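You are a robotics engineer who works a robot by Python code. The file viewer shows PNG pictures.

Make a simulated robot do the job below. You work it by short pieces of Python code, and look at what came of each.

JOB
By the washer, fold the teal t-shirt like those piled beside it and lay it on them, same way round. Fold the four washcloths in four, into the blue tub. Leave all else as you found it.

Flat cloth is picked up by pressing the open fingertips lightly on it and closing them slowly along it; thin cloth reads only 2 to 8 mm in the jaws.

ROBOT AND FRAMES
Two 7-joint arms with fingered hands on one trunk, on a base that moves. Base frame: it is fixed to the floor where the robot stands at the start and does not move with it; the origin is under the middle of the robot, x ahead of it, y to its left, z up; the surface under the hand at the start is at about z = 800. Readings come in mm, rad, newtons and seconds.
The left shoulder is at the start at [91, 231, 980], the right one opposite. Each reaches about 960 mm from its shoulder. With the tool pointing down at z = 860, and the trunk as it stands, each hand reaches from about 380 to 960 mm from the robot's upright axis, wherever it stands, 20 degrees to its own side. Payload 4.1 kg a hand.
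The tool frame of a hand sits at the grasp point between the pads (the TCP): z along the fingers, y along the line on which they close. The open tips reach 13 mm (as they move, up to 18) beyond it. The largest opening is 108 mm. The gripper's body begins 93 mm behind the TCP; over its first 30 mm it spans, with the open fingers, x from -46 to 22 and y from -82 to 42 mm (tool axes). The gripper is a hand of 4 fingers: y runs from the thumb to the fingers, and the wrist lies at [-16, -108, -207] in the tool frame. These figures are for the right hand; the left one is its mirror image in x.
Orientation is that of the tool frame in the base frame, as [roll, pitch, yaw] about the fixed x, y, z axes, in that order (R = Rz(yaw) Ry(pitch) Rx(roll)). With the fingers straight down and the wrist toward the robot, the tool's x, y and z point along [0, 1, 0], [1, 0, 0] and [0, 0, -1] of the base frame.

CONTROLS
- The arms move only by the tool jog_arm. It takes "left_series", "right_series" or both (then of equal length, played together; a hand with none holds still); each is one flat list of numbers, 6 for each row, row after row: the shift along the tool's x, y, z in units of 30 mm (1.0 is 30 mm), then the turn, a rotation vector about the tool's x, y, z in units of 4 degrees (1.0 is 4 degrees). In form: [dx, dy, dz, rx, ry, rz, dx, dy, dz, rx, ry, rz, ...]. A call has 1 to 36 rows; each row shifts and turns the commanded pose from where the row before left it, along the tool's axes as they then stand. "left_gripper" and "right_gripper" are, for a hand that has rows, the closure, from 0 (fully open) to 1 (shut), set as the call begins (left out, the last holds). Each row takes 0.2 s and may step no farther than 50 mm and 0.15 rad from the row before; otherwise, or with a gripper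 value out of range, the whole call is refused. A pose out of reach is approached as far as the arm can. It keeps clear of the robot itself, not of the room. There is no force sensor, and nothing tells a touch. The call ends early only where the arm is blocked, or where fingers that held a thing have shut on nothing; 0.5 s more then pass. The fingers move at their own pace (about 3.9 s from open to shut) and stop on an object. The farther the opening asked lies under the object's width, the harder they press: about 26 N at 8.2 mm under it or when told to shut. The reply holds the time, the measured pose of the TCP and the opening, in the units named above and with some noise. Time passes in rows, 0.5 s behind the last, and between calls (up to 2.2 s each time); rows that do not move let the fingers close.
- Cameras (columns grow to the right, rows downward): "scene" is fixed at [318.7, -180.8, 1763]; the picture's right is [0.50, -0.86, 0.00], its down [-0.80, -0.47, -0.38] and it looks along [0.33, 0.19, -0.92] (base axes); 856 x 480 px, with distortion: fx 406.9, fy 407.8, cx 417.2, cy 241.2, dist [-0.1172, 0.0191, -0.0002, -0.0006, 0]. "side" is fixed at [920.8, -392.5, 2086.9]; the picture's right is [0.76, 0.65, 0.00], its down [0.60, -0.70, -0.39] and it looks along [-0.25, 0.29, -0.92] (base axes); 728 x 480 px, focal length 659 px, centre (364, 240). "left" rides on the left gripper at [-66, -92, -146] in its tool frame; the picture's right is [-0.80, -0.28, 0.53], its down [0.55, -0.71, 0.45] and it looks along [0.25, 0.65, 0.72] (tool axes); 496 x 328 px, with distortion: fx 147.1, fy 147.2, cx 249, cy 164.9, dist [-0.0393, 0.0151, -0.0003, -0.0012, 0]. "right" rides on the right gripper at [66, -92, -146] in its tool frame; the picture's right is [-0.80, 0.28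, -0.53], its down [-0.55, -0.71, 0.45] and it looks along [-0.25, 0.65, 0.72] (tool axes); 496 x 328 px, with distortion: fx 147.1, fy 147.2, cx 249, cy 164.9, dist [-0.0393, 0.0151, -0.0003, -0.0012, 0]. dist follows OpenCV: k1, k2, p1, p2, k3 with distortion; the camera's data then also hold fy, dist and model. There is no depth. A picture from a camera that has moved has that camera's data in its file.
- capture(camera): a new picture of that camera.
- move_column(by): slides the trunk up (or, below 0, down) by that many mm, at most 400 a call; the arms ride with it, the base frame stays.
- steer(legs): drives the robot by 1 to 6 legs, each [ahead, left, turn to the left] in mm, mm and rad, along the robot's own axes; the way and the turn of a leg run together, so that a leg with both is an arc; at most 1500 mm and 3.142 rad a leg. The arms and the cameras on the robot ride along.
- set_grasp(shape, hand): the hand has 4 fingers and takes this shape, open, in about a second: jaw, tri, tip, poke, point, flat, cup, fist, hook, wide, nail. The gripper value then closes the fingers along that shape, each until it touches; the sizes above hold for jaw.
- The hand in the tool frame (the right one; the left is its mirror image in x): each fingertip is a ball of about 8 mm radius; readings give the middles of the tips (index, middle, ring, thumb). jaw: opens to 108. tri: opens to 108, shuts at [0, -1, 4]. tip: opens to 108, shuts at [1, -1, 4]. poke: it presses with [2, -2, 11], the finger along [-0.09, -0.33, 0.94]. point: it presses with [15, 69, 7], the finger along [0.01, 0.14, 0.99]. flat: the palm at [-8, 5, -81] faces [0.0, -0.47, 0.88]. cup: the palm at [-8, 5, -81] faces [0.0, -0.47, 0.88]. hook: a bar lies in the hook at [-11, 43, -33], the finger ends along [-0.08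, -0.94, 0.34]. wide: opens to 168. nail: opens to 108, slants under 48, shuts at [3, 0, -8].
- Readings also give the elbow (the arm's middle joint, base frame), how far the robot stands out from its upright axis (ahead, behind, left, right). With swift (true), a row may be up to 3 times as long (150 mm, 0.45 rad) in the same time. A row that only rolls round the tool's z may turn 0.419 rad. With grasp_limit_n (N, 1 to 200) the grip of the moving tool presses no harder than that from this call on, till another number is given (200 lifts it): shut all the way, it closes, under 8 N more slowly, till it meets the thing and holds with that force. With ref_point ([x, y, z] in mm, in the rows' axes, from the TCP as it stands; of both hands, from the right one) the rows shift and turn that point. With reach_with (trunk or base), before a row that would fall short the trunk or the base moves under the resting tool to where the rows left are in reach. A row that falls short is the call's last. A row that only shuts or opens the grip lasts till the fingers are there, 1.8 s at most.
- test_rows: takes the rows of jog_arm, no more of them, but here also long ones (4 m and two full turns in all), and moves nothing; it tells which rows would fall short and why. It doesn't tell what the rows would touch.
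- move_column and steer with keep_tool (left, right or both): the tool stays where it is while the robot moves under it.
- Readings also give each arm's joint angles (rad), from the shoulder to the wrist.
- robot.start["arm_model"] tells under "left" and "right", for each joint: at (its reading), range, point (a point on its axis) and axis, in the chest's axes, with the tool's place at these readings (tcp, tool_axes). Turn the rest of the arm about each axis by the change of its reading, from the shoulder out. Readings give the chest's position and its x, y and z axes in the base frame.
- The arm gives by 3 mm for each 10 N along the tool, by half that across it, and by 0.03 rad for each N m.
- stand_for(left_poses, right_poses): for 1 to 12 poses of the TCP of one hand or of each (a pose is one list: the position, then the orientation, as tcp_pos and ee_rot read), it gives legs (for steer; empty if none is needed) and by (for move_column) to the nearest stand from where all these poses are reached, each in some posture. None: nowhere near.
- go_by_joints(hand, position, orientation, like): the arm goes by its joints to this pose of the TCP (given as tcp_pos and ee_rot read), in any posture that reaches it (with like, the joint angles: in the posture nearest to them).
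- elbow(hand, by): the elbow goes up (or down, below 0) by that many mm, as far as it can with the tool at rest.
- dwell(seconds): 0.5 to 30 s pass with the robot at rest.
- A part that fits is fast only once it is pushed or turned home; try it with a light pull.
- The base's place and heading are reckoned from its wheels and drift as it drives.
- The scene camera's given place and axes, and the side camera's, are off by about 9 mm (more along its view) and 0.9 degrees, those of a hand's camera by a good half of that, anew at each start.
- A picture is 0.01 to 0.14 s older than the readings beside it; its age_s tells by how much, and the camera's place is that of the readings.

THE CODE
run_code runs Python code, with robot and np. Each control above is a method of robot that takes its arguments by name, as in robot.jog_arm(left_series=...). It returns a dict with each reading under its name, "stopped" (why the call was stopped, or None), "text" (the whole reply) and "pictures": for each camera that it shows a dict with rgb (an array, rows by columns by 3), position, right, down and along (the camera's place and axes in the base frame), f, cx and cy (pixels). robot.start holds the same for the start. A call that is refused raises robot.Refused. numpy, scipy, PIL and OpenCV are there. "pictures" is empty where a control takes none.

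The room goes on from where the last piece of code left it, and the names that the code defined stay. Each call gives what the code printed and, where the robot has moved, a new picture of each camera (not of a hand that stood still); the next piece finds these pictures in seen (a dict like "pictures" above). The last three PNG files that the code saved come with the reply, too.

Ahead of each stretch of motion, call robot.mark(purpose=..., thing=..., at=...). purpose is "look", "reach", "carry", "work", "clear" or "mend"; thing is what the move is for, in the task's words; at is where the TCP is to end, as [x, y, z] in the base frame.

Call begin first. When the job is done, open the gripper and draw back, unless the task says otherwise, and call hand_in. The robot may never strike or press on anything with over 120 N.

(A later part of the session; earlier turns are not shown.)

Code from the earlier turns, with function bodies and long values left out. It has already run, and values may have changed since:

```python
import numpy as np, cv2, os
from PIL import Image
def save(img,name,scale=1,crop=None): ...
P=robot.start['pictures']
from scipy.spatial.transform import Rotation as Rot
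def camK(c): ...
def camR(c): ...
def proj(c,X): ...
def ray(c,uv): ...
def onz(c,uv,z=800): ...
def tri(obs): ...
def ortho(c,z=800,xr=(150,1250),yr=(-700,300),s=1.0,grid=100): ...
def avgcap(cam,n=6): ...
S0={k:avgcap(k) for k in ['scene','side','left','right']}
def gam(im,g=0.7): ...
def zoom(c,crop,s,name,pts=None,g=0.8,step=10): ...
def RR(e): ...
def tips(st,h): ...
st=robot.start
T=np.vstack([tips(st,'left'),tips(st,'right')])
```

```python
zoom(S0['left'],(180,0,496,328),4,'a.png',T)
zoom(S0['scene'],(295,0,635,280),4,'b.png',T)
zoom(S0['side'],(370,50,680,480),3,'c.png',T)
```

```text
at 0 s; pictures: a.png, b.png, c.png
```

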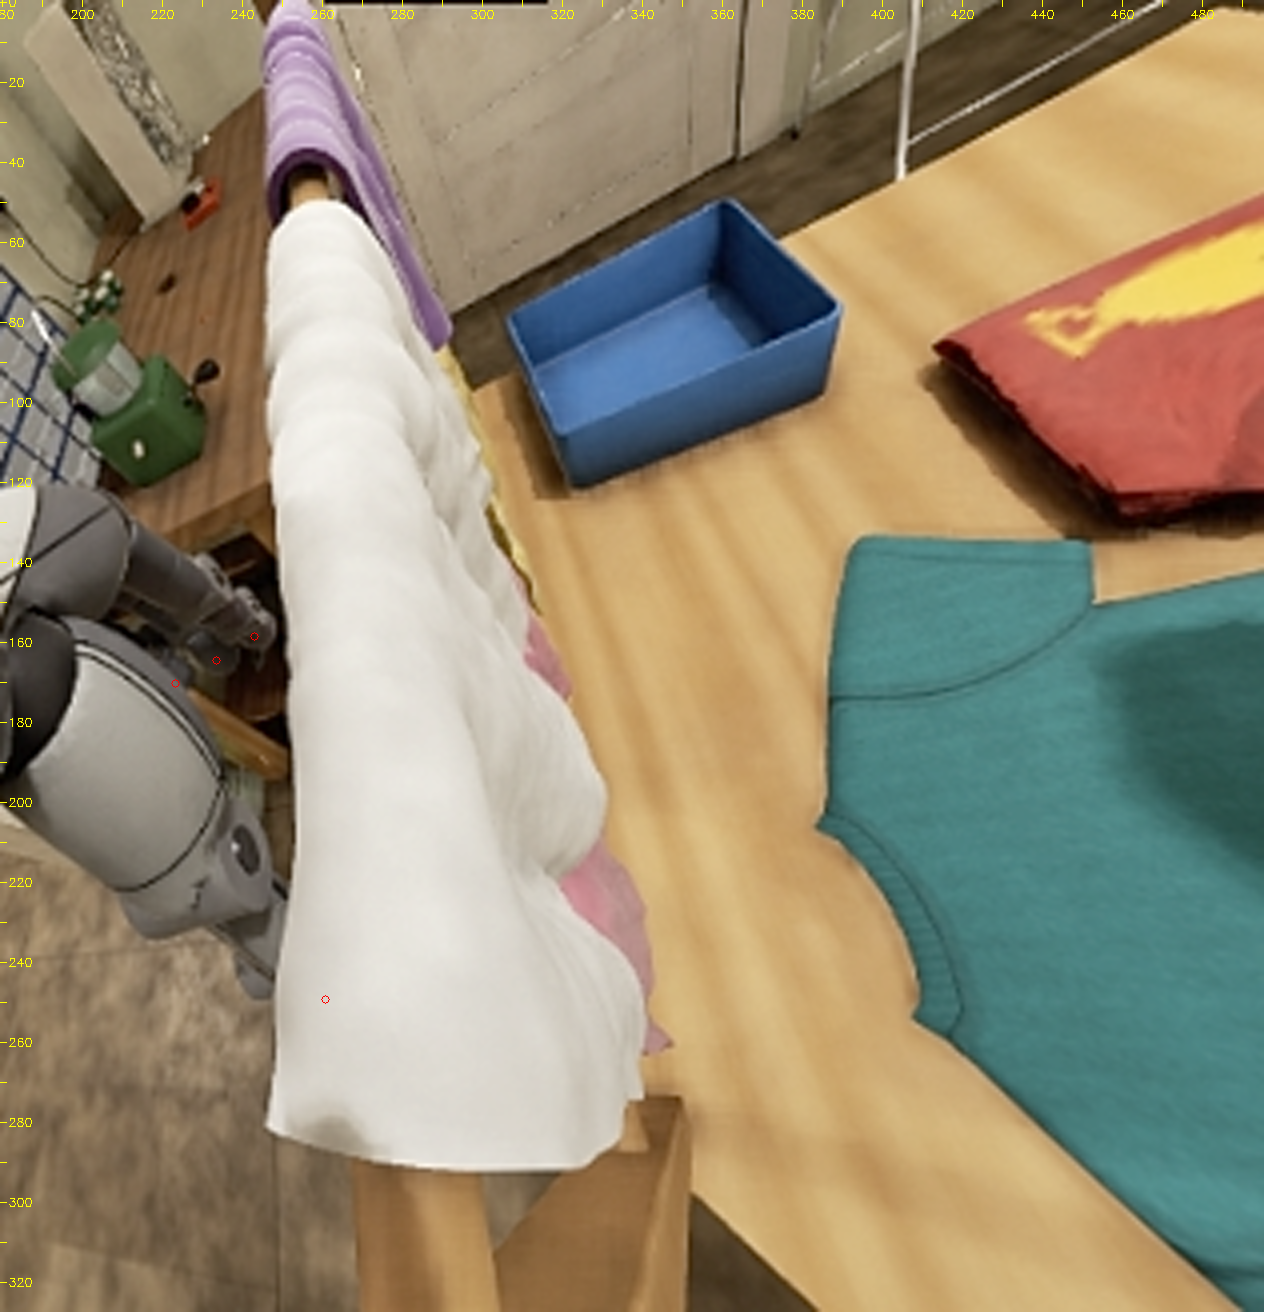

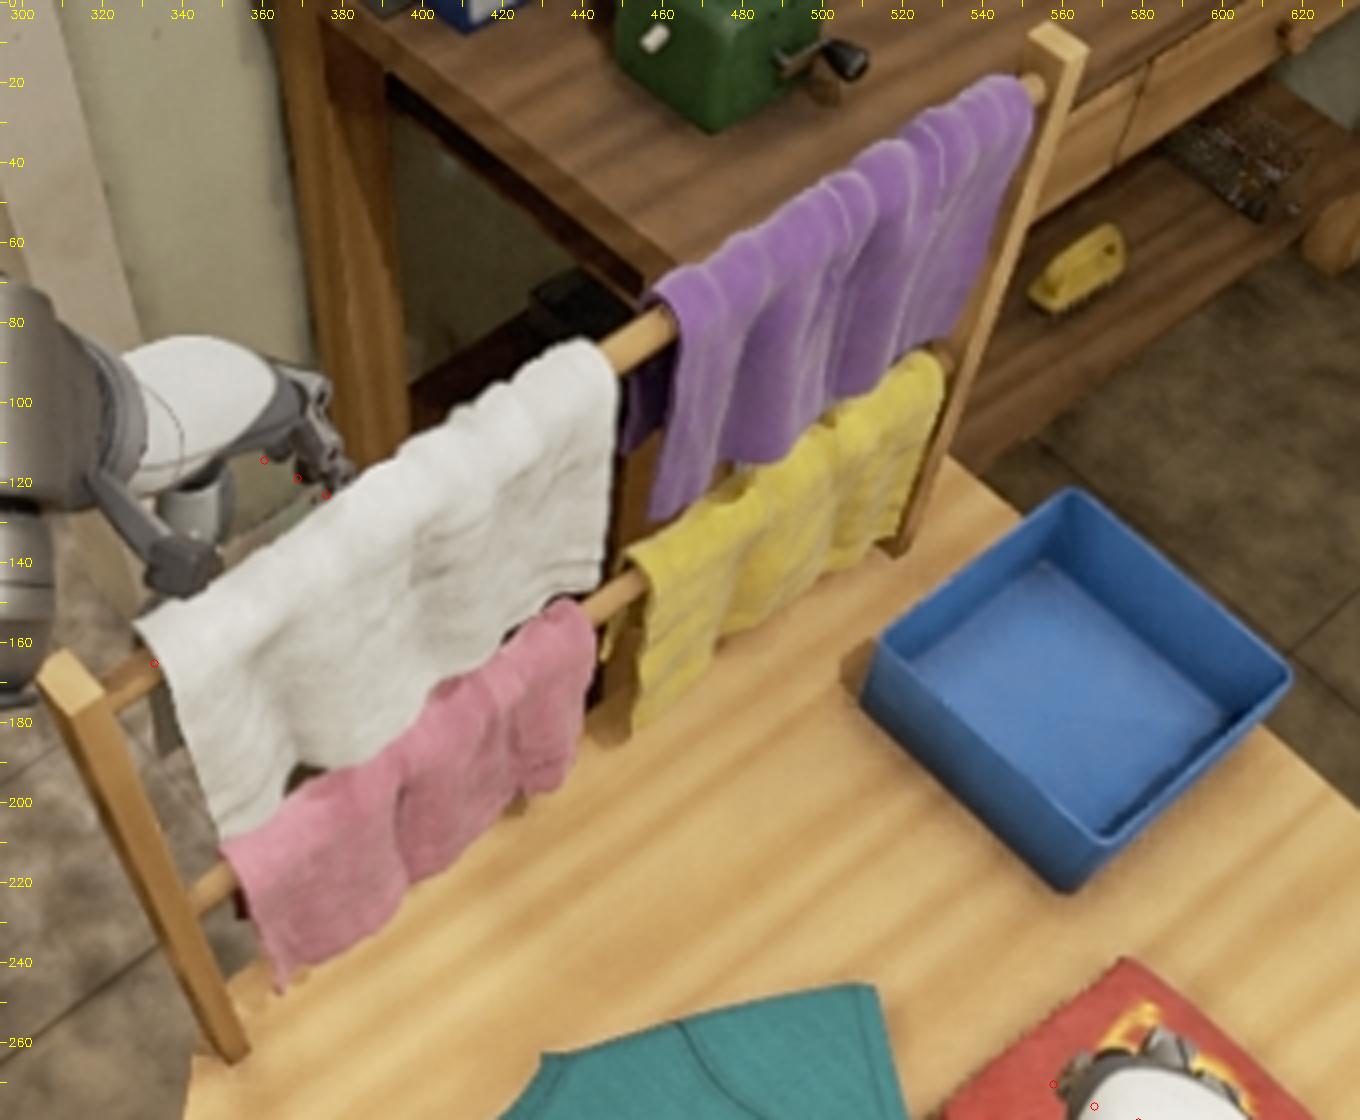

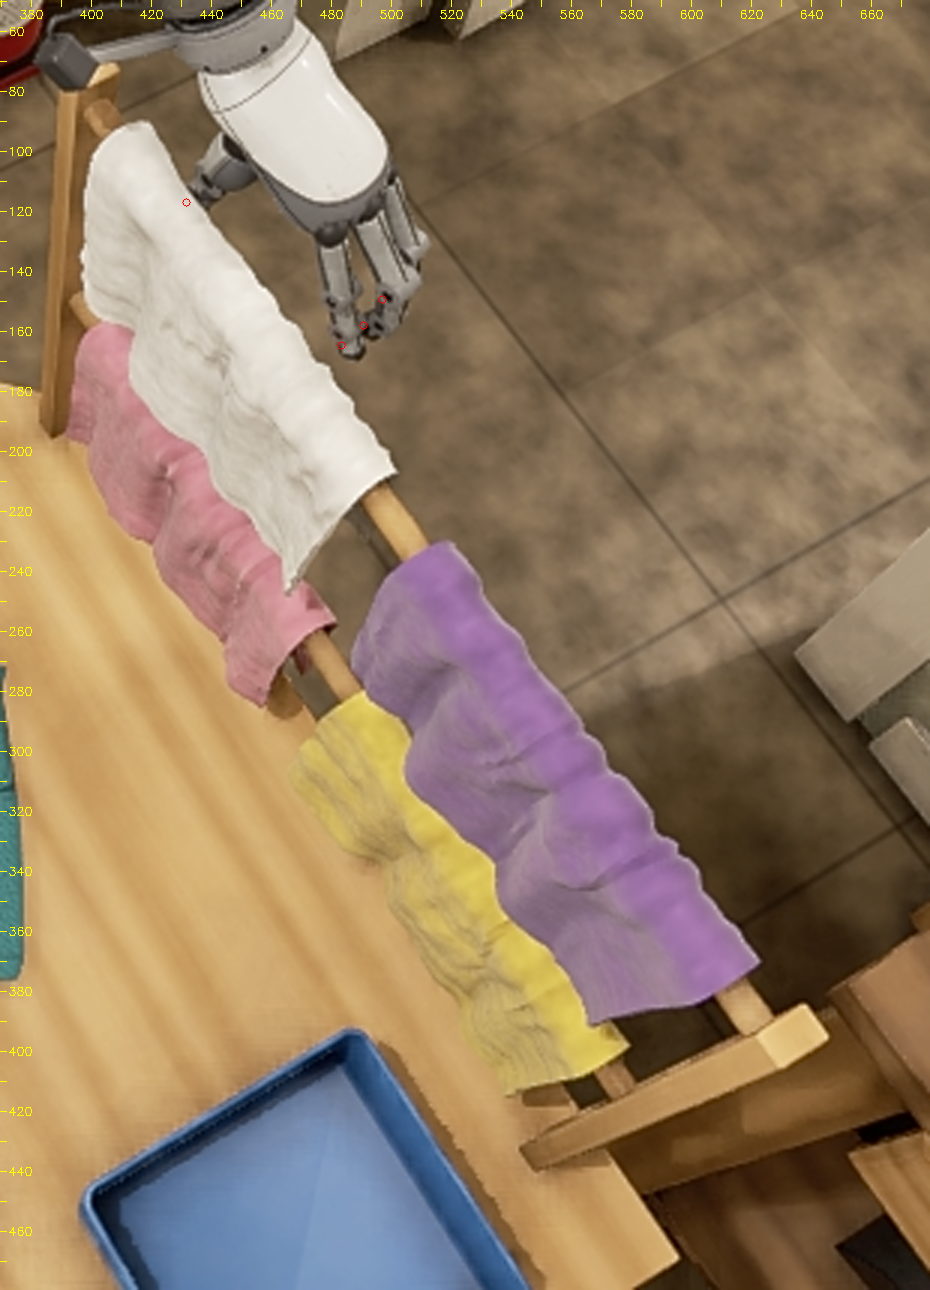

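```python
from scipy.optimize import least_squares
def o2px(cam,col,row): return proj(P[cam],[1250-row,300-col,800])
def zp(crop,s,x,y): return np.array([crop[0]+x/s-.5,crop[1]+y/s-.5])
L=lambda x,y: zp((180,0),4,x,y); SC=lambda x,y: zp((295,0),4,x,y); SD=lambda x,y: zp((370,50),3,x,y); RT=lambda x,y: zp((0,0),3,x,y)
obs={ # name:(planar, {cam:uv})
'sl_far_out':(1,dict(scene=o2px('scene',500,475),side=o2px('side',485,479),right=o2px('right',497,479),left=L(855,534))),
'sl_far_in':(1,dict(scene=o2px('scene',559,549),side=o2px('side',547,553),right=o2px('right',557,552),left=L(1092,540))),
'pit_far':(1,dict(scene=o2px('scene',534,581),side=o2px('side',522,583),right=o2px('right',532,584),left=L(1095,603))),
'col_far':(1,dict(scene=o2px('scene',341,620),side=o2px('side',330,623),right=o2px('right',342,623),left=L(816,827))),
'col_near':(1,dict(scene=o2px('scene',305,717),side=o2px('side',296,718),right=o2px('right',308,718),left=L(912,1019))),
'sl_near_out':(1,dict(scene=o2px('scene',337,932),side=o2px('side',326,931))),
'sl_near_in':(1,dict(scene=o2px('scene',433,911),side=o2px('side',422,911),right=o2px('right',434,908))),
'pit_near':(1,dict(scene=o2px('scene',433,872),side=o2px('side',422,871),right=o2px('right',433,869))),
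'hem_near':(1,dict(scene=o2px('scene',655,947),side=o2px('side',640,945))),
'tab_nl':(1,dict(scene=o2px('scene',270,983),side=o2px('side',262,980))),
'tab_fr':(1,dict(scene=o2px('scene',935,252))),
'hem_far':(1,dict(side=o2px('side',739,660))),
'tab_fl':(1,dict(side=SD(679,1257),right=RT(648,288))),
'postN_foot':(1,dict(scene=SC(248,1050),side=SD(53,438),left=L(681,1097),right=RT(52,467))),
'tub_nl':(0,dict(scene=SC(876,641),side=SD(353,1029),left=L(557,436),right=RT(612,329))),
'tub_nr':(0,dict(scene=SC(1100,845),side=SD(80,1200),left=L(841,306),right=RT(711,431))),
'tub_fl':(0,dict(scene=SC(1073,487),left=L(507,317),right=RT(701,300))),
'tub_fr':(0,dict(scene=SC(1293,677),left=L(729,199),right=RT(779,385))),
'postF_top':(0,dict(scene=SC(1059,43),side=SD(793,1036))),
'pile_fl':(0,dict(scene=SC(1126,957),side=zp((230,360),8,1095,795),right=zp((190,150),12,578,143),left=L(934,347))),
'pile_fr':(0,dict(scene=zp((290,0),3,1005,848),right=zp((190,150),12,880,460))),
}
known=[('side',tips(st,'right')[0],zp((200,270),10,645,380)),('side',tips(st,'right')[2],zp((200,270),10,465,555)),('side',tips(st,'left')[0],zp((380,50),7,750,805)),
 ('scene',tips(st,'left')[0],SC(335,480)),
 ('right',tips(st,'right')[0],zp((210,130),8,375,247)),('right',tips(st,'right')[1],zp((210,130),8,447,300)),('right',tips(st,'right')[2],zp((210,130),8,530,335)),
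 ('left',tips(st,'left')[0],L(250,637)),('left',tips(st,'left')[1],L(214,658))]
cams=['scene','side','left','right']
def adj(c,d):
    c=dict(c); R=camR(c)@Rot.from_rotvec(d[3:]).as_matrix().T
    c['position']=c['position']+d[:3]; c['right'],c['down'],c['along']=R; return c
names=list(obs)
X0=[]
for n in names:
    pl,o=obs[n]
    X0.append(onz(P[list(o)[0]],list(o.values())[0]) if pl else tri([(P[k],v) for k,v in o.items()])[0])
def res(p):
    cs={k:adj(P[k],p[6*i:6*i+6]) for i,k in enumerate(cams)}; zt=p[24]; X=p[25:].reshape(-1,3); r=[]
    for i,k in enumerate(cams):
        s=1 if i<2 else .55
        r+=list(p[6*i:6*i+3]/(6*s))+list(p[6*i+3:6*i+6]/(0.01*s))
    r.append((zt-800)/10)
    for n,x in zip(names,X):
        pl,o=obs[n]
        if pl: r.append((x[2]-zt)/1.5)
        for k,uv in o.items(): r+=list((proj(cs[k],x)-uv)/0.6)
    for k,x,uv in known: r+=list((proj(cs[k],x)-uv)/1.0)
    return np.array(r)
sol=least_squares(res,np.r_[np.zeros(24),800,np.ravel(X0)],loss='soft_l1',x_scale='jac')
np.set_printoptions(precision=3,suppress=True,linewidth=160)
print(sol.x[:24].reshape(4,6),sol.x[24],np.sqrt(np.mean(res(sol.x)**2)))
D={k:sol.x[6*i:6*i+6] for i,k in enumerate(cams)}
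XP=dict(zip(names,sol.x[25:].reshape(-1,3)))
for n in names: print(n,XP[n].round(0))
e=XP['tab_fr']-XP['tab_fl']; print(np.degrees(np.arctan2(e[1],e[0]))+90)
e=XP['hem_far']-XP['hem_near']; print(np.degrees(np.arctan2(e[1],e[0])))
```

```text
[[  1.64    4.722 -12.315   0.001   0.001   0.005]
 [ -4.28   -3.866   0.819   0.     -0.001   0.003]
 [ -1.139  -0.172  -0.518   0.      0.004  -0.009]
 [ -4.341   2.98    5.694   0.005  -0.002   0.001]] 803.9517907444647 0.6828796024334485
sl_far_out [ 769. -190.  804.]
sl_far_in [ 695. -252.  806.]
pit_far [ 665. -226.  803.]
col_far [624. -35. 804.]
col_near [529.  -1. 803.]
sl_near_out [318. -33. 804.]
sl_near_in [ 338. -128.  804.]
pit_near [ 377. -127.  804.]
hem_near [ 305. -346.  804.]
tab_nl [268.  32. 804.]
tab_fr [ 989. -617.  804.]
hem_far [ 589. -443.  804.]
tab_fl [1187.  -53.  804.]
postN_foot [534. 123. 804.]
tub_nl [951. -90. 875.]
tub_nr [ 889. -274.  880.]
tub_fl [1135. -153.  877.]
tub_fr [1067. -336.  880.]
postF_top [1088.  -52. 1212.]
pile_fl [ 857. -319.  825.]
pile_fr [ 811. -469.  830.]
-19.32246896738063
-18.945581412683914
at 0 s; pictures: none, as the robot has not moved
```

```python
TH=np.radians(-19.0); EU=np.array([np.cos(TH),np.sin(TH),0]); EV=np.array([-np.sin(TH),np.cos(TH),0]); EZ=np.array([0,0,1.])
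RT_=np.stack([EU,EV,EZ],1)
def W(u,v=None,z=None):
    p=np.asarray(u,float) if v is None else np.array([u,v,z],float)
    return p@RT_.T
def UV(X): return np.asarray(X,float)@RT_
ZT=803
def fix(k,c):
    if k in('scene','side'): return adj(c,D[k])
    # hand camera: keep correction in camera axes
    R0=camR(P[k]); R=camR(c)
    return adj(c,np.r_[R.T@(R0@D[k][:3]),R.T@(R0@D[k][3:])])
def plane(c,f,ar,br,s=1.0,grid=50,g=0.85):
    # f(a,b)->world ; a = picture right (ar[0]->ar[1]), b = picture down (br[0]->br[1])
    sa=np.sign(ar[1]-ar[0]); sb=np.sign(br[1]-br[0])
    A,B=np.meshgrid(np.arange(ar[0],ar[1],sa/s),np.arange(br[0],br[1],sb/s))
    uv=np.nan_to_num(proj(c,f(A,B)).astype(np.float32),nan=-10)
    im=np.ascontiguousarray(gam(cv2.remap(c['rgb'],uv[...,0],uv[...,1],cv2.INTER_CUBIC),g))
    if grid:
        ov=im.copy()
        for a in range(-(-min(ar)//grid)*grid,max(ar),grid):
            k=int(round(abs(a-ar[0])*s)); cv2.line(ov,(k,0),(k,im.shape[0]),(255,255,255),1)
            for q in(im,ov): cv2.putText(q,str(a),(k+2,12),0,0.42,(255,255,0),1)
        for b in range(-(-min(br)//grid)*grid,max(br),grid):
            k=int(round(abs(b-br[0])*s)); cv2.line(ov,(0,k),(im.shape[1],k),(255,255,255),1)
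            for q in(im,ov): cv2.putText(q,str(b),(2,k-2),0,0.42,(255,255,0),1)
        im=cv2.addWeighted(im,0.78,ov,0.22,0)
    return im
def top(c,z=None,ur=(200,1200),vr=(350,-330),s=1.3,grid=50):
    z=ZT if z is None else z
    return plane(c,lambda A,B:W(np.stack([A,B,np.full_like(A,z)],-1)),ur,vr,s,grid)
def front(c,v,ur=(430,1100),zr=(1250,780),s=1.5,grid=50):
    return plane(c,lambda A,B:W(np.stack([A,np.full_like(A,v),B],-1)),ur,zr,s,grid)
C0={k:fix(k,S0[k]) for k in cams}
for n in names: print(n,UV(XP[n]).round(0))
for n,o in {'postN_top':dict(scene=SC(72,681),side=SD(92,80)),
 'white_top_far':dict(scene=SC(590,345),side=SD(385,478),left=L(318,200)),
 'purp_top_near':dict(scene=SC(655,295),side=SD(437,545),left=L(312,150)),
 'purp_top_far':dict(scene=SC(1010,78),side=SD(745,975)),
 'white_top_near':dict(scene=SC(148,628),side=SD(130,122),left=L(420,1168)),
 'white_bot_far':dict(scene=SC(598,590),side=SD(288,593),right=RT(438,151)),
 'purp_bot_near':dict(scene=SC(650,520),side=SD(353,672),right=RT(490,142)),
 'purp_bot_far':dict(scene=SC(950,335),side=SD(590,1024),right=RT(672,168)),
 'pink_bot_near':dict(scene=SC(280,996),side=SD(72,440),right=RT(77,416),left=L(673,1047)),
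 'pink_bot_far':dict(scene=SC(560,788),side=SD(262,705),right=RT(435,330)),
 'yel_bot_near':dict(scene=SC(634,730),side=SD(292,765),right=RT(476,329)),
 'yel_bot_far':dict(scene=SC(897,538),side=SD(508,1094),right=RT(628,293)),
 'pink_top_far':dict(scene=SC(578,603),side=SD(325,626),right=RT(437,195)),
 'yel_top_near':dict(scene=SC(630,550),side=SD(352,696),right=RT(482,191)),
 'yel_top_far':dict(scene=SC(928,353),side=SD(620,1050),right=RT(660,193)),
 'postF_foot':dict(scene=SC(903,555),side=SD(530,1160),right=RT(628,312)),
 }.items():
    X,e=tri([(C0[k],v) for k,v in o.items()]); print(n,UV(X).round(0),np.round(e))
save(top(C0['side']),'a.png')
save(np.vstack([front(C0['scene'],345),front(C0['right'],345)]),'b.png')
fl=[top(C0[k],0,(-700,2000),(1200,-1700),0.25,200) for k in ['scene','side','right','left']]
save(np.vstack([np.hstack(fl[:2]),np.hstack(fl[2:])]),'c.png')
```

```text
sl_far_out [789.  71. 804.]
sl_far_in [739. -12. 806.]
pit_far [702.   3. 803.]
col_far [602. 170. 804.]
col_near [501. 172. 803.]
sl_near_out [311.  72. 804.]
sl_near_in [361. -11. 804.]
pit_near [398.   2. 804.]
hem_near [ 401. -228.  804.]
tab_nl [243. 117. 804.]
tab_fr [1136. -262.  804.]
hem_far [ 701. -227.  804.]
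tab_fl [1139.  336.  804.]
postN_foot [465. 290. 804.]
tub_nl [928. 225. 875.]
tub_nr [930.  30. 880.]
tub_fl [1123.  225.  877.]
tub_fr [1118.   30.  880.]
postF_top [1046.  305. 1212.]
pile_fl [914. -23. 825.]
pile_fr [ 919. -179.  830.]
postN_top [ 458.  305. 1211.] [2. 2.]
white_top_far [ 730.  302. 1206.] [4. 5. 8.]
purp_top_near [ 772.  303. 1207.] [ 6.  5. 10.]
purp_top_far [1014.  307. 1204.] [0. 0.]
white_top_near [ 494.  299. 1216.] [4. 5. 8.]
white_bot_far [ 721.  279. 1062.] [1. 3. 2.]
purp_bot_near [ 774.  292. 1059.] [3. 4. 2.]
purp_bot_far [ 998.  285. 1053.] [1. 2. 1.]
pink_bot_near [492. 285. 859.] [1. 2. 1. 3.]
pink_bot_far [722. 289. 861.] [14.  5. 11.]
yel_bot_near [770. 283. 864.] [1. 4. 2.]
yel_bot_far [1007.  280.  865.] [3. 4. 1.]
pink_top_far [ 736.  305. 1009.] [2. 3. 4.]
yel_top_near [ 777.  302. 1012.] [7. 6. 1.]
yel_top_far [1018.  305. 1008.] [0. 4. 4.]
postF_foot [1046.  290.  804.] [3. 1. 2.]
at 0 s; pictures: a.png, b.png, c.png
```

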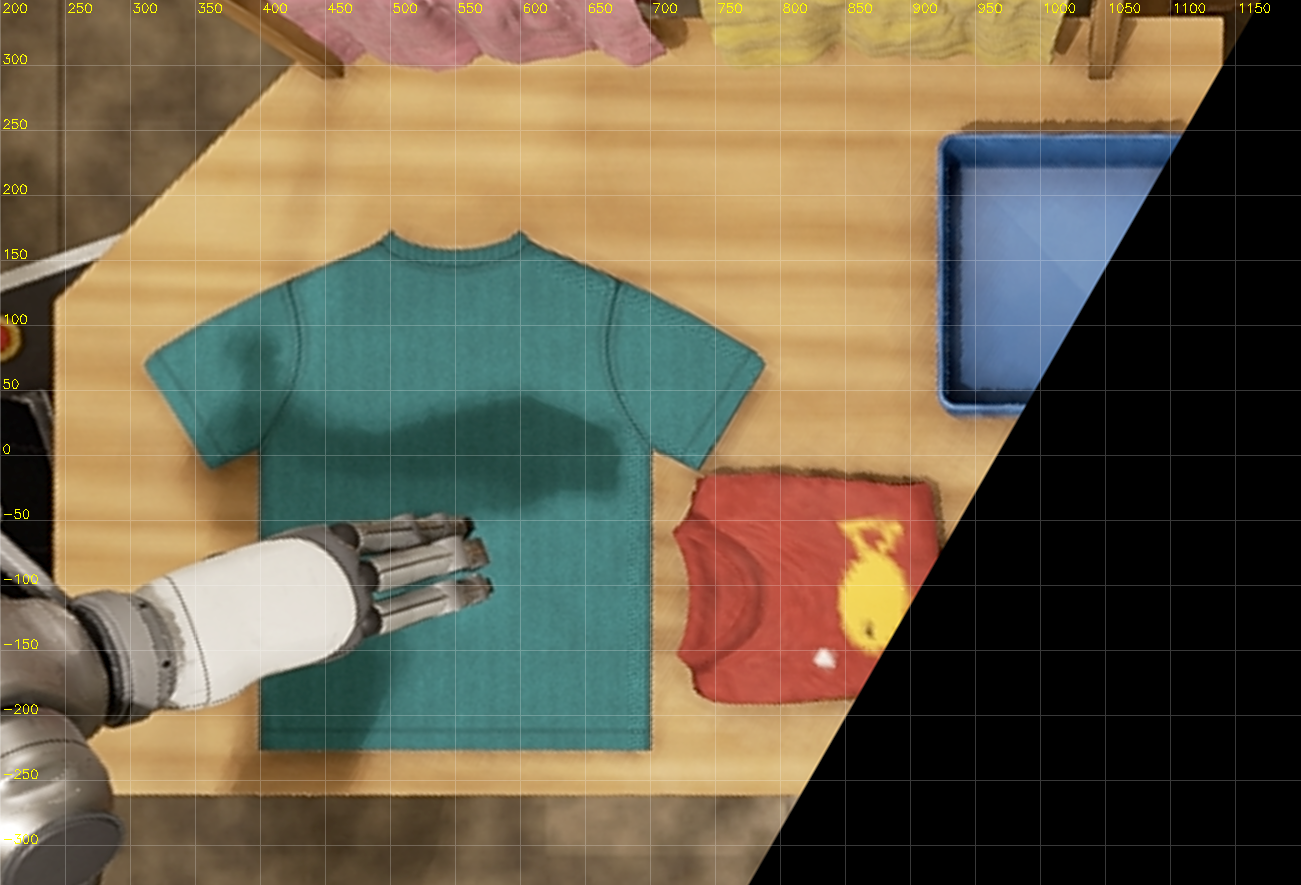

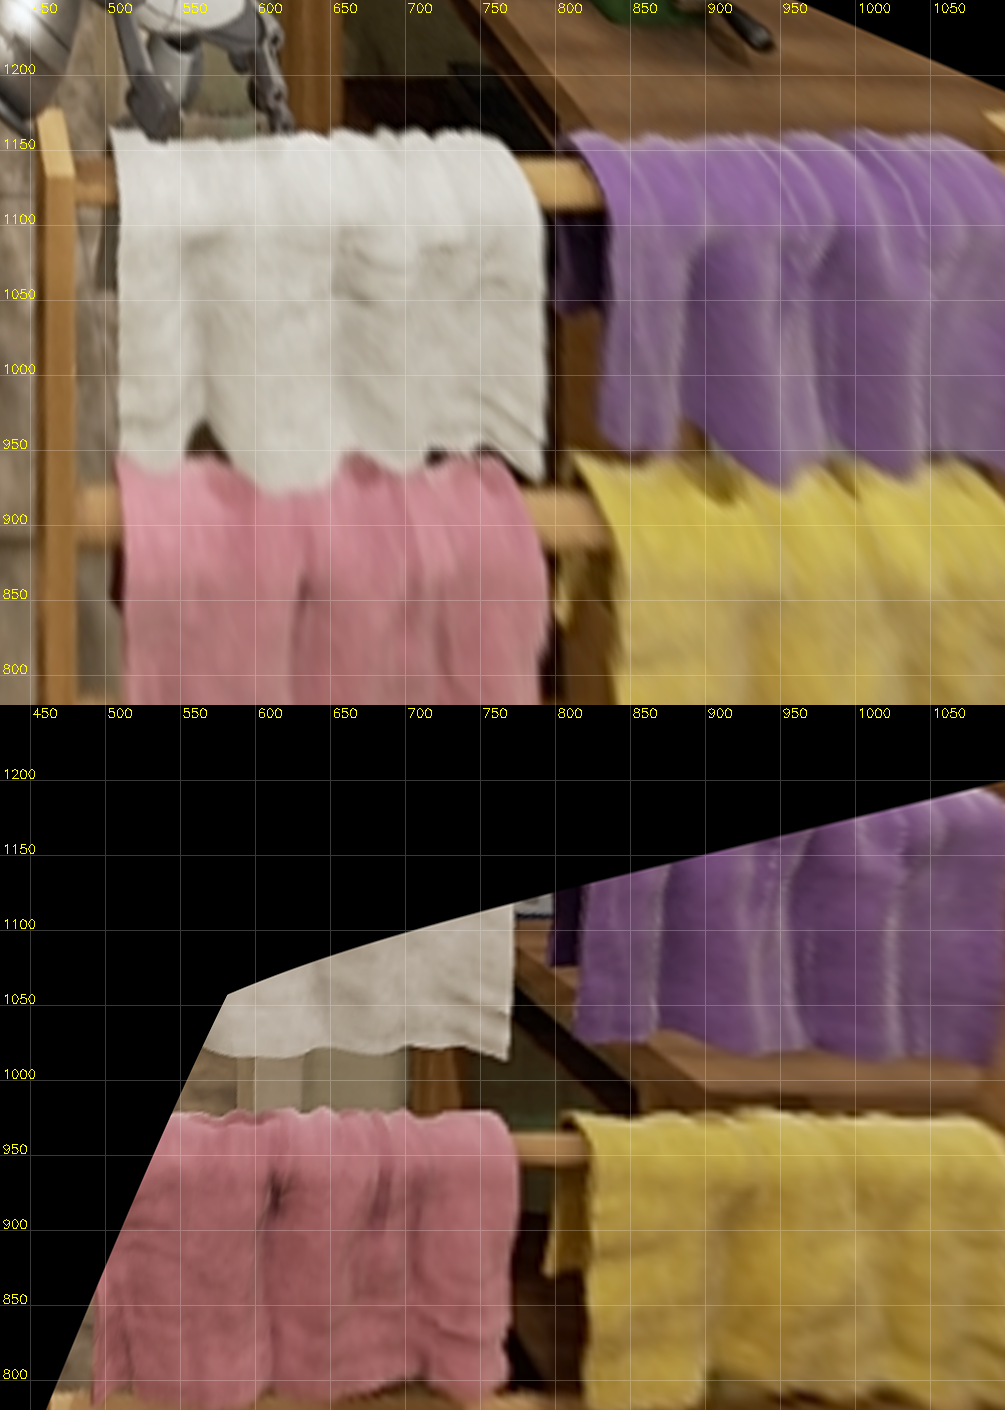

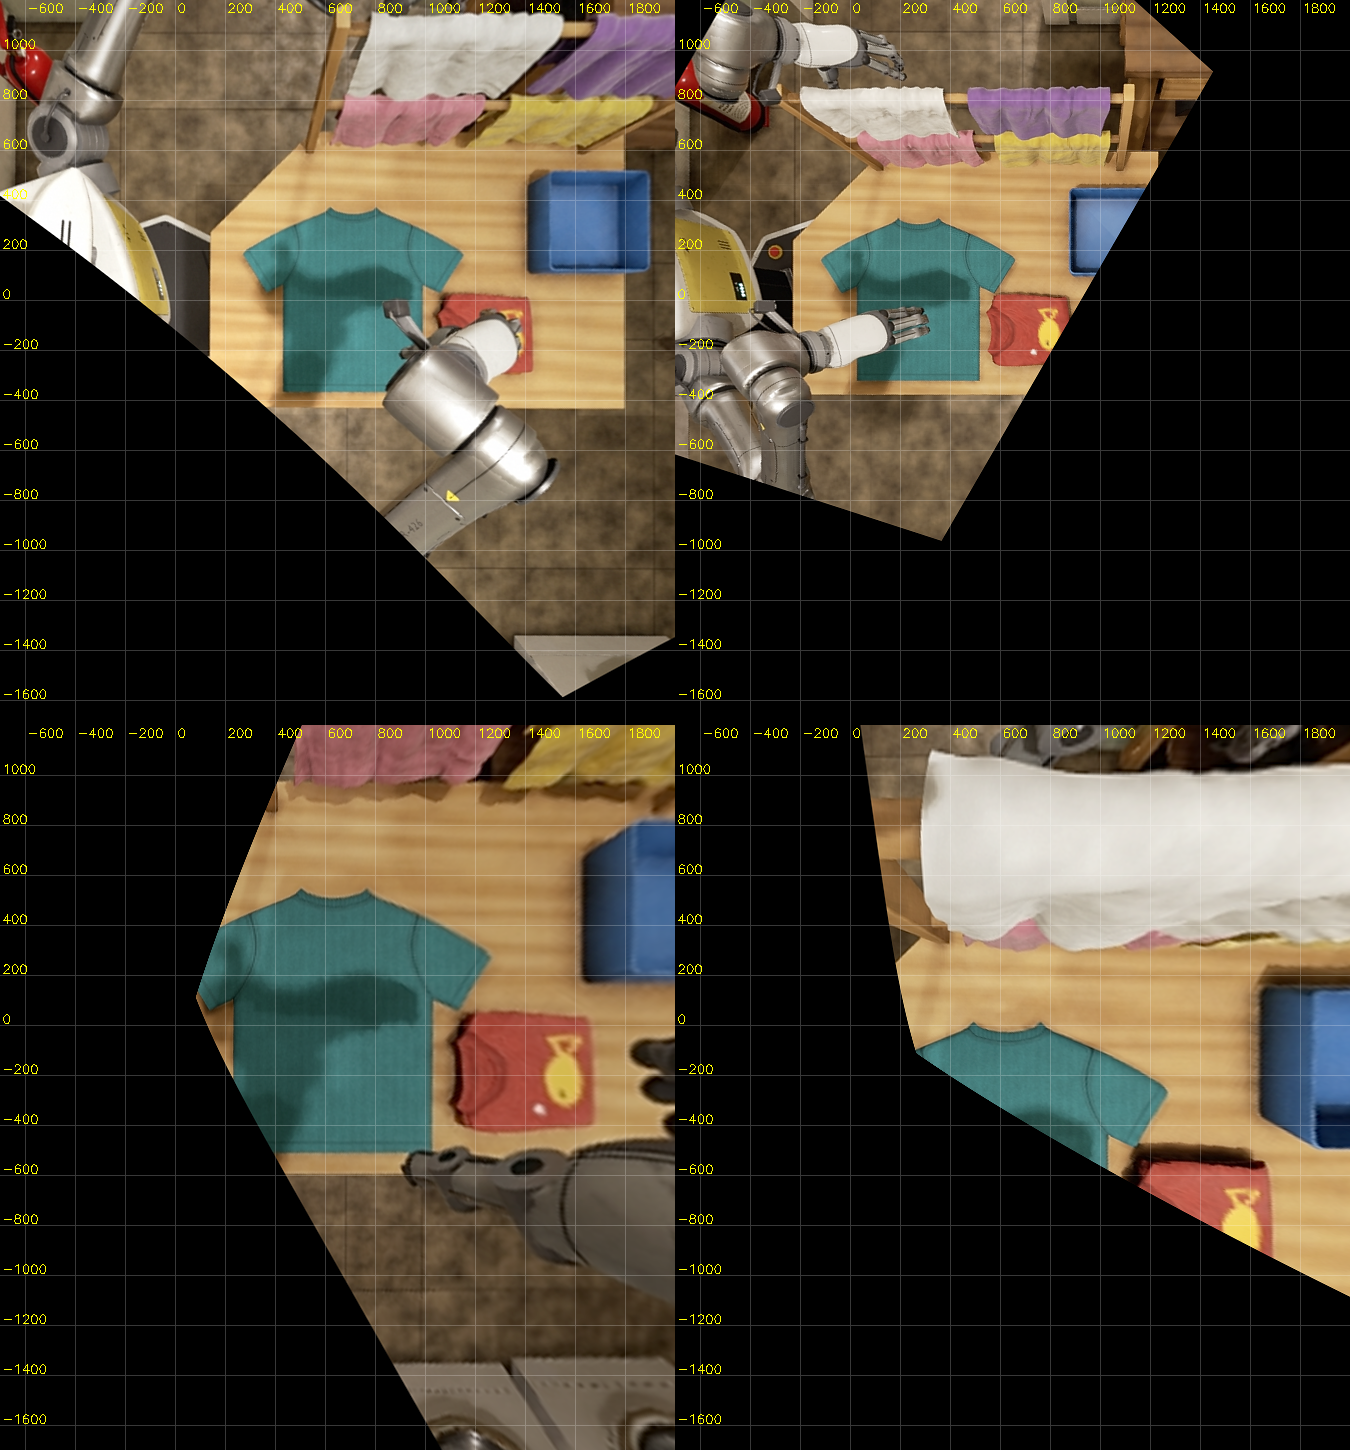

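```python
AM=robot.start['arm_model']
def fk(h,q,full=False):
    m=AM[h]; R=np.eye(3); t=np.zeros(3); pts=[];axs=[]
    for i in range(7):
        a=np.array(m['axis'][i]); a=a/np.linalg.norm(a); p=np.array(m['point'][i])
        pts.append(R@p+t); axs.append(R@a)
        Ri=Rot.from_rotvec(a*(q[i]-m['at'][i])).as_matrix()
        t=R@(p-Ri@p)+t; R=R@Ri
    tcp=R@np.array(m['tcp'])+t; Rt=R@np.array(m['tool_axes']).T
    return (tcp,Rt,np.array(pts),np.array(axs)) if full else (tcp,Rt)
def ik(h,p,R,q0,it=60,mid=0.03):
    q=np.array(q0,float); rg=np.array(AM[h]['range']); qm=rg.mean(1); hw=(rg[:,1]-rg[:,0])/2
    for k in range(it):
        t,Rt,pts,axs=fk(h,q,True)
        e=np.r_[(p-t)/300,Rot.from_matrix(R@Rt.T).as_rotvec()]
        J=np.vstack([np.cross(axs,t-pts).T/300,axs.T])
        Ji=J.T@np.linalg.inv(J@J.T+2e-3*np.eye(6))
        n=np.linalg.norm(e); dq=Ji@(e*min(1,0.3/max(n,1e-9)))
        if k<it-8: dq+=(np.eye(7)-np.linalg.pinv(J)@J)@(-mid*8*((q-qm)/hw)**5/hw)
        q=np.clip(q+dq,rg[:,0]+.02,rg[:,1]-.02)
        if n<1e-4 and k>6 and np.abs(dq).max()<2e-3: break
    t,Rt,pts,axs=fk(h,q,True)
    return q,np.linalg.norm(p-t),np.linalg.norm(Rot.from_matrix(R@Rt.T).as_rotvec()),np.minimum(q-rg[:,0],rg[:,1]-q),pts
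def Rz(d): return Rot.from_euler('z',d,degrees=True).as_matrix()
def ori(yaw,pitch=0,roll=0):
    # table axes: yaw = direction of tool y (thumb->fingers), 0=+u, 90=+v; pitch>0: fingers lean forward; roll about tool y
    R0=np.array([[0,1,0],[1,0,0],[0,0,-1.]])
    return Rz(yaw)@R0@Rot.from_euler('x',-pitch,degrees=True).as_matrix()@Rot.from_euler('y',roll,degrees=True).as_matrix()
print(ori(0,30)[:,2])
def evalpose(h,stand,p,R,q0=None):
    bu,bv,hd,cz=stand; Rc=Rz(hd); pc=np.array([bu,bv,cz])+Rc@np.array([9,0,0])
    q0=AM[h]['at'] if q0 is None else q0
    q,ep,er,mg,pts=ik(h,Rc.T@(np.array(p,float)-pc),Rc.T@R,q0)
    return q,ep,er,mg,pts@Rc.T+pc
def show(stand,lst):
    for n,h,p,o in lst:
        q,ep,er,mg,pts=evalpose(h,stand,p,ori(*o))
        print(f'{n:14s}{h:6s} err {ep:4.0f} {er:.2f} margin {mg.min():.2f} j{mg.argmin()+1} q',q.round(1),'elbow',pts[3].round(0))
lst=[('f1 sleeve','left',(770,50,815),(0,)),('f1 sleeve end','left',(495,50,825),(0,25)),('f1 hem','right',(690,-215,815),(180,)),('f1 hem end','right',(570,-215,825),(180,-25)),
('f2 sleeve','right',(330,50,815),(180,)),('f2 sleeve end','right',(605,50,825),(180,25)),('f2 hem','left',(410,-215,815),(0,)),('f2 hem end','left',(530,-215,825),(0,-25)),
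('f3 L','left',(485,-215,815),(65,)),('f3 R','right',(615,-215,815),(115,)),('f3 L end','left',(485,150,830),(65,-15)),('f3 R end','right',(615,150,830),(115,-15)),
('pile L','left',(910,-35,845),(-15,)),('pile R','right',(910,-165,845),(35,)),
('rack L','left',(520,295,1195),(80,60)),('rack R','right',(705,295,1195),(100,60)),('rack L low','left',(520,295,995),(80,60)),('rack R low','right',(705,295,995),(100,60)),('tub','right',(1025,130,830),(90,0))]
for stand in [(580,-680,90,1100),(520,-640,75,1100)]:
    print(stand); show(stand,lst)
save(np.vstack([front(C0['scene'],292,s=1.6),front(C0['right'],292,s=1.6)]),'b.png')
save(top(C0['side'],828,(690,960),(30,-230),3),'a.png');save(top(C0['right'],828,(690,960),(30,-230),3),'c.png')
```

```text
[ 0.5    0.    -0.866]
(580, -680, 90, 1100)
f1 sleeve     left   err    0 0.00 margin 0.29 j2 q [ 1.5 -0.1 -0.8  0.4  1.6 -1.2 -1. ] elbow [ 513. -241. 1069.]
f1 sleeve end left   err    0 0.00 margin 0.77 j6 q [ 1.   0.6 -0.6  1.2  2.  -1.2 -1.1] elbow [ 199. -259.  969.]
f1 hem        right  err   34 0.80 margin 0.02 j7 q [ 0.8  0.9 -0.8  1.9 -1.5  1.2 -3. ] elbow [1078. -345.  967.]
f1 hem end    right  err   13 0.31 margin 0.02 j7 q [ 1.5  0.6 -1.4  1.8 -1.6  1.2 -3. ] elbow [ 905. -210. 1118.]
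f2 sleeve     right  err  142 1.60 margin 0.02 j3 q [ 1.6 -0.1 -2.5  0.2  0.6  1.1 -3. ] elbow [ 640. -245. 1063.]
f2 sleeve end right  err   75 2.03 margin 0.02 j7 q [ 1.3  0.3 -1.9  0.2  0.1  1.3 -3. ] elbow [ 825. -218. 1001.]
f2 hem        left   err    0 0.00 margin 0.16 j4 q [ 0.9  1.3 -1.1  2.3  1.6 -0.9 -0.4] elbow [  18. -385. 1076.]
f2 hem end    left   err    0 0.00 margin 0.26 j4 q [ 1.3  0.8 -1.4  2.3  1.4 -1.3  0.2] elbow [ 180. -238. 1094.]
f3 L          left   err   29 0.06 margin 0.02 j4 q [ 1.1  1.  -1.5  2.5  0.4 -1.3  1.5] elbow [  84. -313. 1037.]
f3 R          right  err    0 0.00 margin 0.26 j4 q [ 1.4  0.8 -1.5  2.3 -2.3  1.2 -1.7] elbow [ 985. -240. 1126.]
f3 L end      left   err    0 0.00 margin 0.84 j2 q [ 1.4  0.4 -1.3  0.9  1.4 -1.1  0.3] elbow [ 309. -203. 1081.]
f3 R end      right  err   17 0.44 margin 0.02 j7 q [ 1.5  0.2 -1.4  0.1 -1.4  1.1 -3. ] elbow [ 748. -206. 1082.]
pile L        left   err   34 0.01 margin 0.17 j2 q [ 1.5 -0.2 -0.9  0.6  1.6 -1.2 -0.9] elbow [ 553. -266. 1058.]
pile R        right  err    0 0.00 margin 0.38 j4 q [ 1.6  1.3 -1.7  2.1 -2.1  1.5 -0.9] elbow [1103. -348. 1209.]
rack L        left   err    0 0.00 margin 0.86 j4 q [ 1.4  0.5 -1.   0.9 -0.2 -0.5  1.5] elbow [ 292. -203. 1103.]
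rack R        right  err    0 0.00 margin 0.04 j5 q [ 1.5  0.7 -1.   0.9 -2.8  0.4 -2.1] elbow [ 930. -220. 1165.]
rack L low    left   err    0 0.00 margin 0.67 j4 q [ 1.1  0.3 -0.8  0.7 -1.1 -0.3  2.1] elbow [ 314. -228.  975.]
rack R low    right  err    0 0.00 margin 0.02 j5 q [ 1.   0.3 -0.2  0.9 -2.8  0.2 -3. ] elbow [ 877. -243.  950.]
tub           right  err    6 0.15 margin 0.02 j7 q [ 1.2  1.1 -1.2  0.8 -1.6  0.8 -3. ] elbow [1076. -305. 1081.]
(520, -640, 75, 1100)
f1 sleeve     left   err    0 0.00 margin 0.85 j2 q [ 1.3  0.4 -1.2  1.3  1.6 -0.9 -0.3] elbow [ 368. -111. 1049.]
f1 sleeve end left   err    0 0.00 margin 0.84 j4 q [ 0.7  1.  -0.7  1.7  2.  -0.9 -0.9] elbow [  95. -201.  981.]
f1 hem        right  err   40 0.95 margin 0.02 j7 q [ 0.9  0.7 -0.8  1.8 -1.5  1.3 -3. ] elbow [1036. -389.  942.]
f1 hem end    right  err   18 0.43 margin 0.02 j7 q [ 1.5  0.5 -1.4  1.7 -1.6  1.2 -3. ] elbow [ 902. -246. 1109.]
f2 sleeve     right  err  218 1.67 margin 0.02 j4 q [ 1.7 -0.4 -2.5  0.1  0.8  1.4 -3. ] elbow [ 609. -266. 1047.]
f2 sleeve end right  err  127 2.20 margin 0.02 j3 q [ 1.5  0.1 -2.5  0.4  1.   1.4 -3. ] elbow [ 802. -232. 1041.]
f2 hem        left   err   76 0.15 margin 0.02 j4 q [ 0.6  1.6 -1.   2.5  1.3 -0.7 -0. ] elbow [ -21. -302. 1106.]
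f2 hem end    left   err    0 0.00 margin 0.03 j4 q [ 1.3  0.9 -1.4  2.5  1.3 -1.3  0.5] elbow [ 185. -127. 1087.]
f3 L          left   err  127 0.31 margin 0.02 j4 q [ 0.8  1.1 -1.4  2.5  0.3 -1.7  1.6] elbow [  88. -200.  996.]
f3 R          right  err    0 0.00 margin 0.28 j4 q [ 1.4  0.7 -1.4  2.2 -2.3  1.2 -1.9] elbow [ 996. -296. 1114.]
f3 L end      left   err    0 0.00 margin 0.87 j6 q [ 1.3  0.9 -1.3  1.5  1.3 -1.1  0.7] elbow [ 198. -122. 1090.]
f3 R end      right  err   64 0.51 margin 0.02 j4 q [ 1.6 -0.1 -1.8  0.1 -0.9  1.1 -3. ] elbow [ 705. -232. 1064.]
pile L        left   err    0 0.00 margin 0.49 j2 q [ 1.5  0.1 -1.1  0.9  1.7 -1.  -0.6] elbow [ 508. -155. 1070.]
pile R        right  err    0 0.00 margin 0.46 j4 q [ 1.6  1.1 -1.7  2.  -2.1  1.4 -1.1] elbow [1079. -397. 1208.]
rack L        left   err    0 0.00 margin 1.09 j4 q [ 1.3  0.9 -1.1  1.4 -0.1 -0.9  1.6] elbow [ 199. -121. 1115.]
rack R        right  err    0 0.00 margin 0.27 j5 q [ 1.6  0.4 -1.   0.7 -2.6  0.2 -2.3] elbow [ 882. -243. 1174.]
rack L low    left   err    0 0.00 margin 1.16 j2 q [ 1.   0.8 -1.   1.3 -0.6 -0.8  1.8] elbow [ 207. -145.  977.]
rack R low    right  err    0 0.00 margin 0.16 j7 q [ 1.2  0.2 -0.5  0.7 -2.7  0.  -2.8] elbow [ 860. -252. 1002.]
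tub           right  err   19 0.46 margin 0.02 j7 q [ 1.3  0.7 -1.1  0.5 -1.5  0.9 -3. ] elbow [1000. -304. 1062.]
at 0 s; pictures: b.png, a.png, c.png
```

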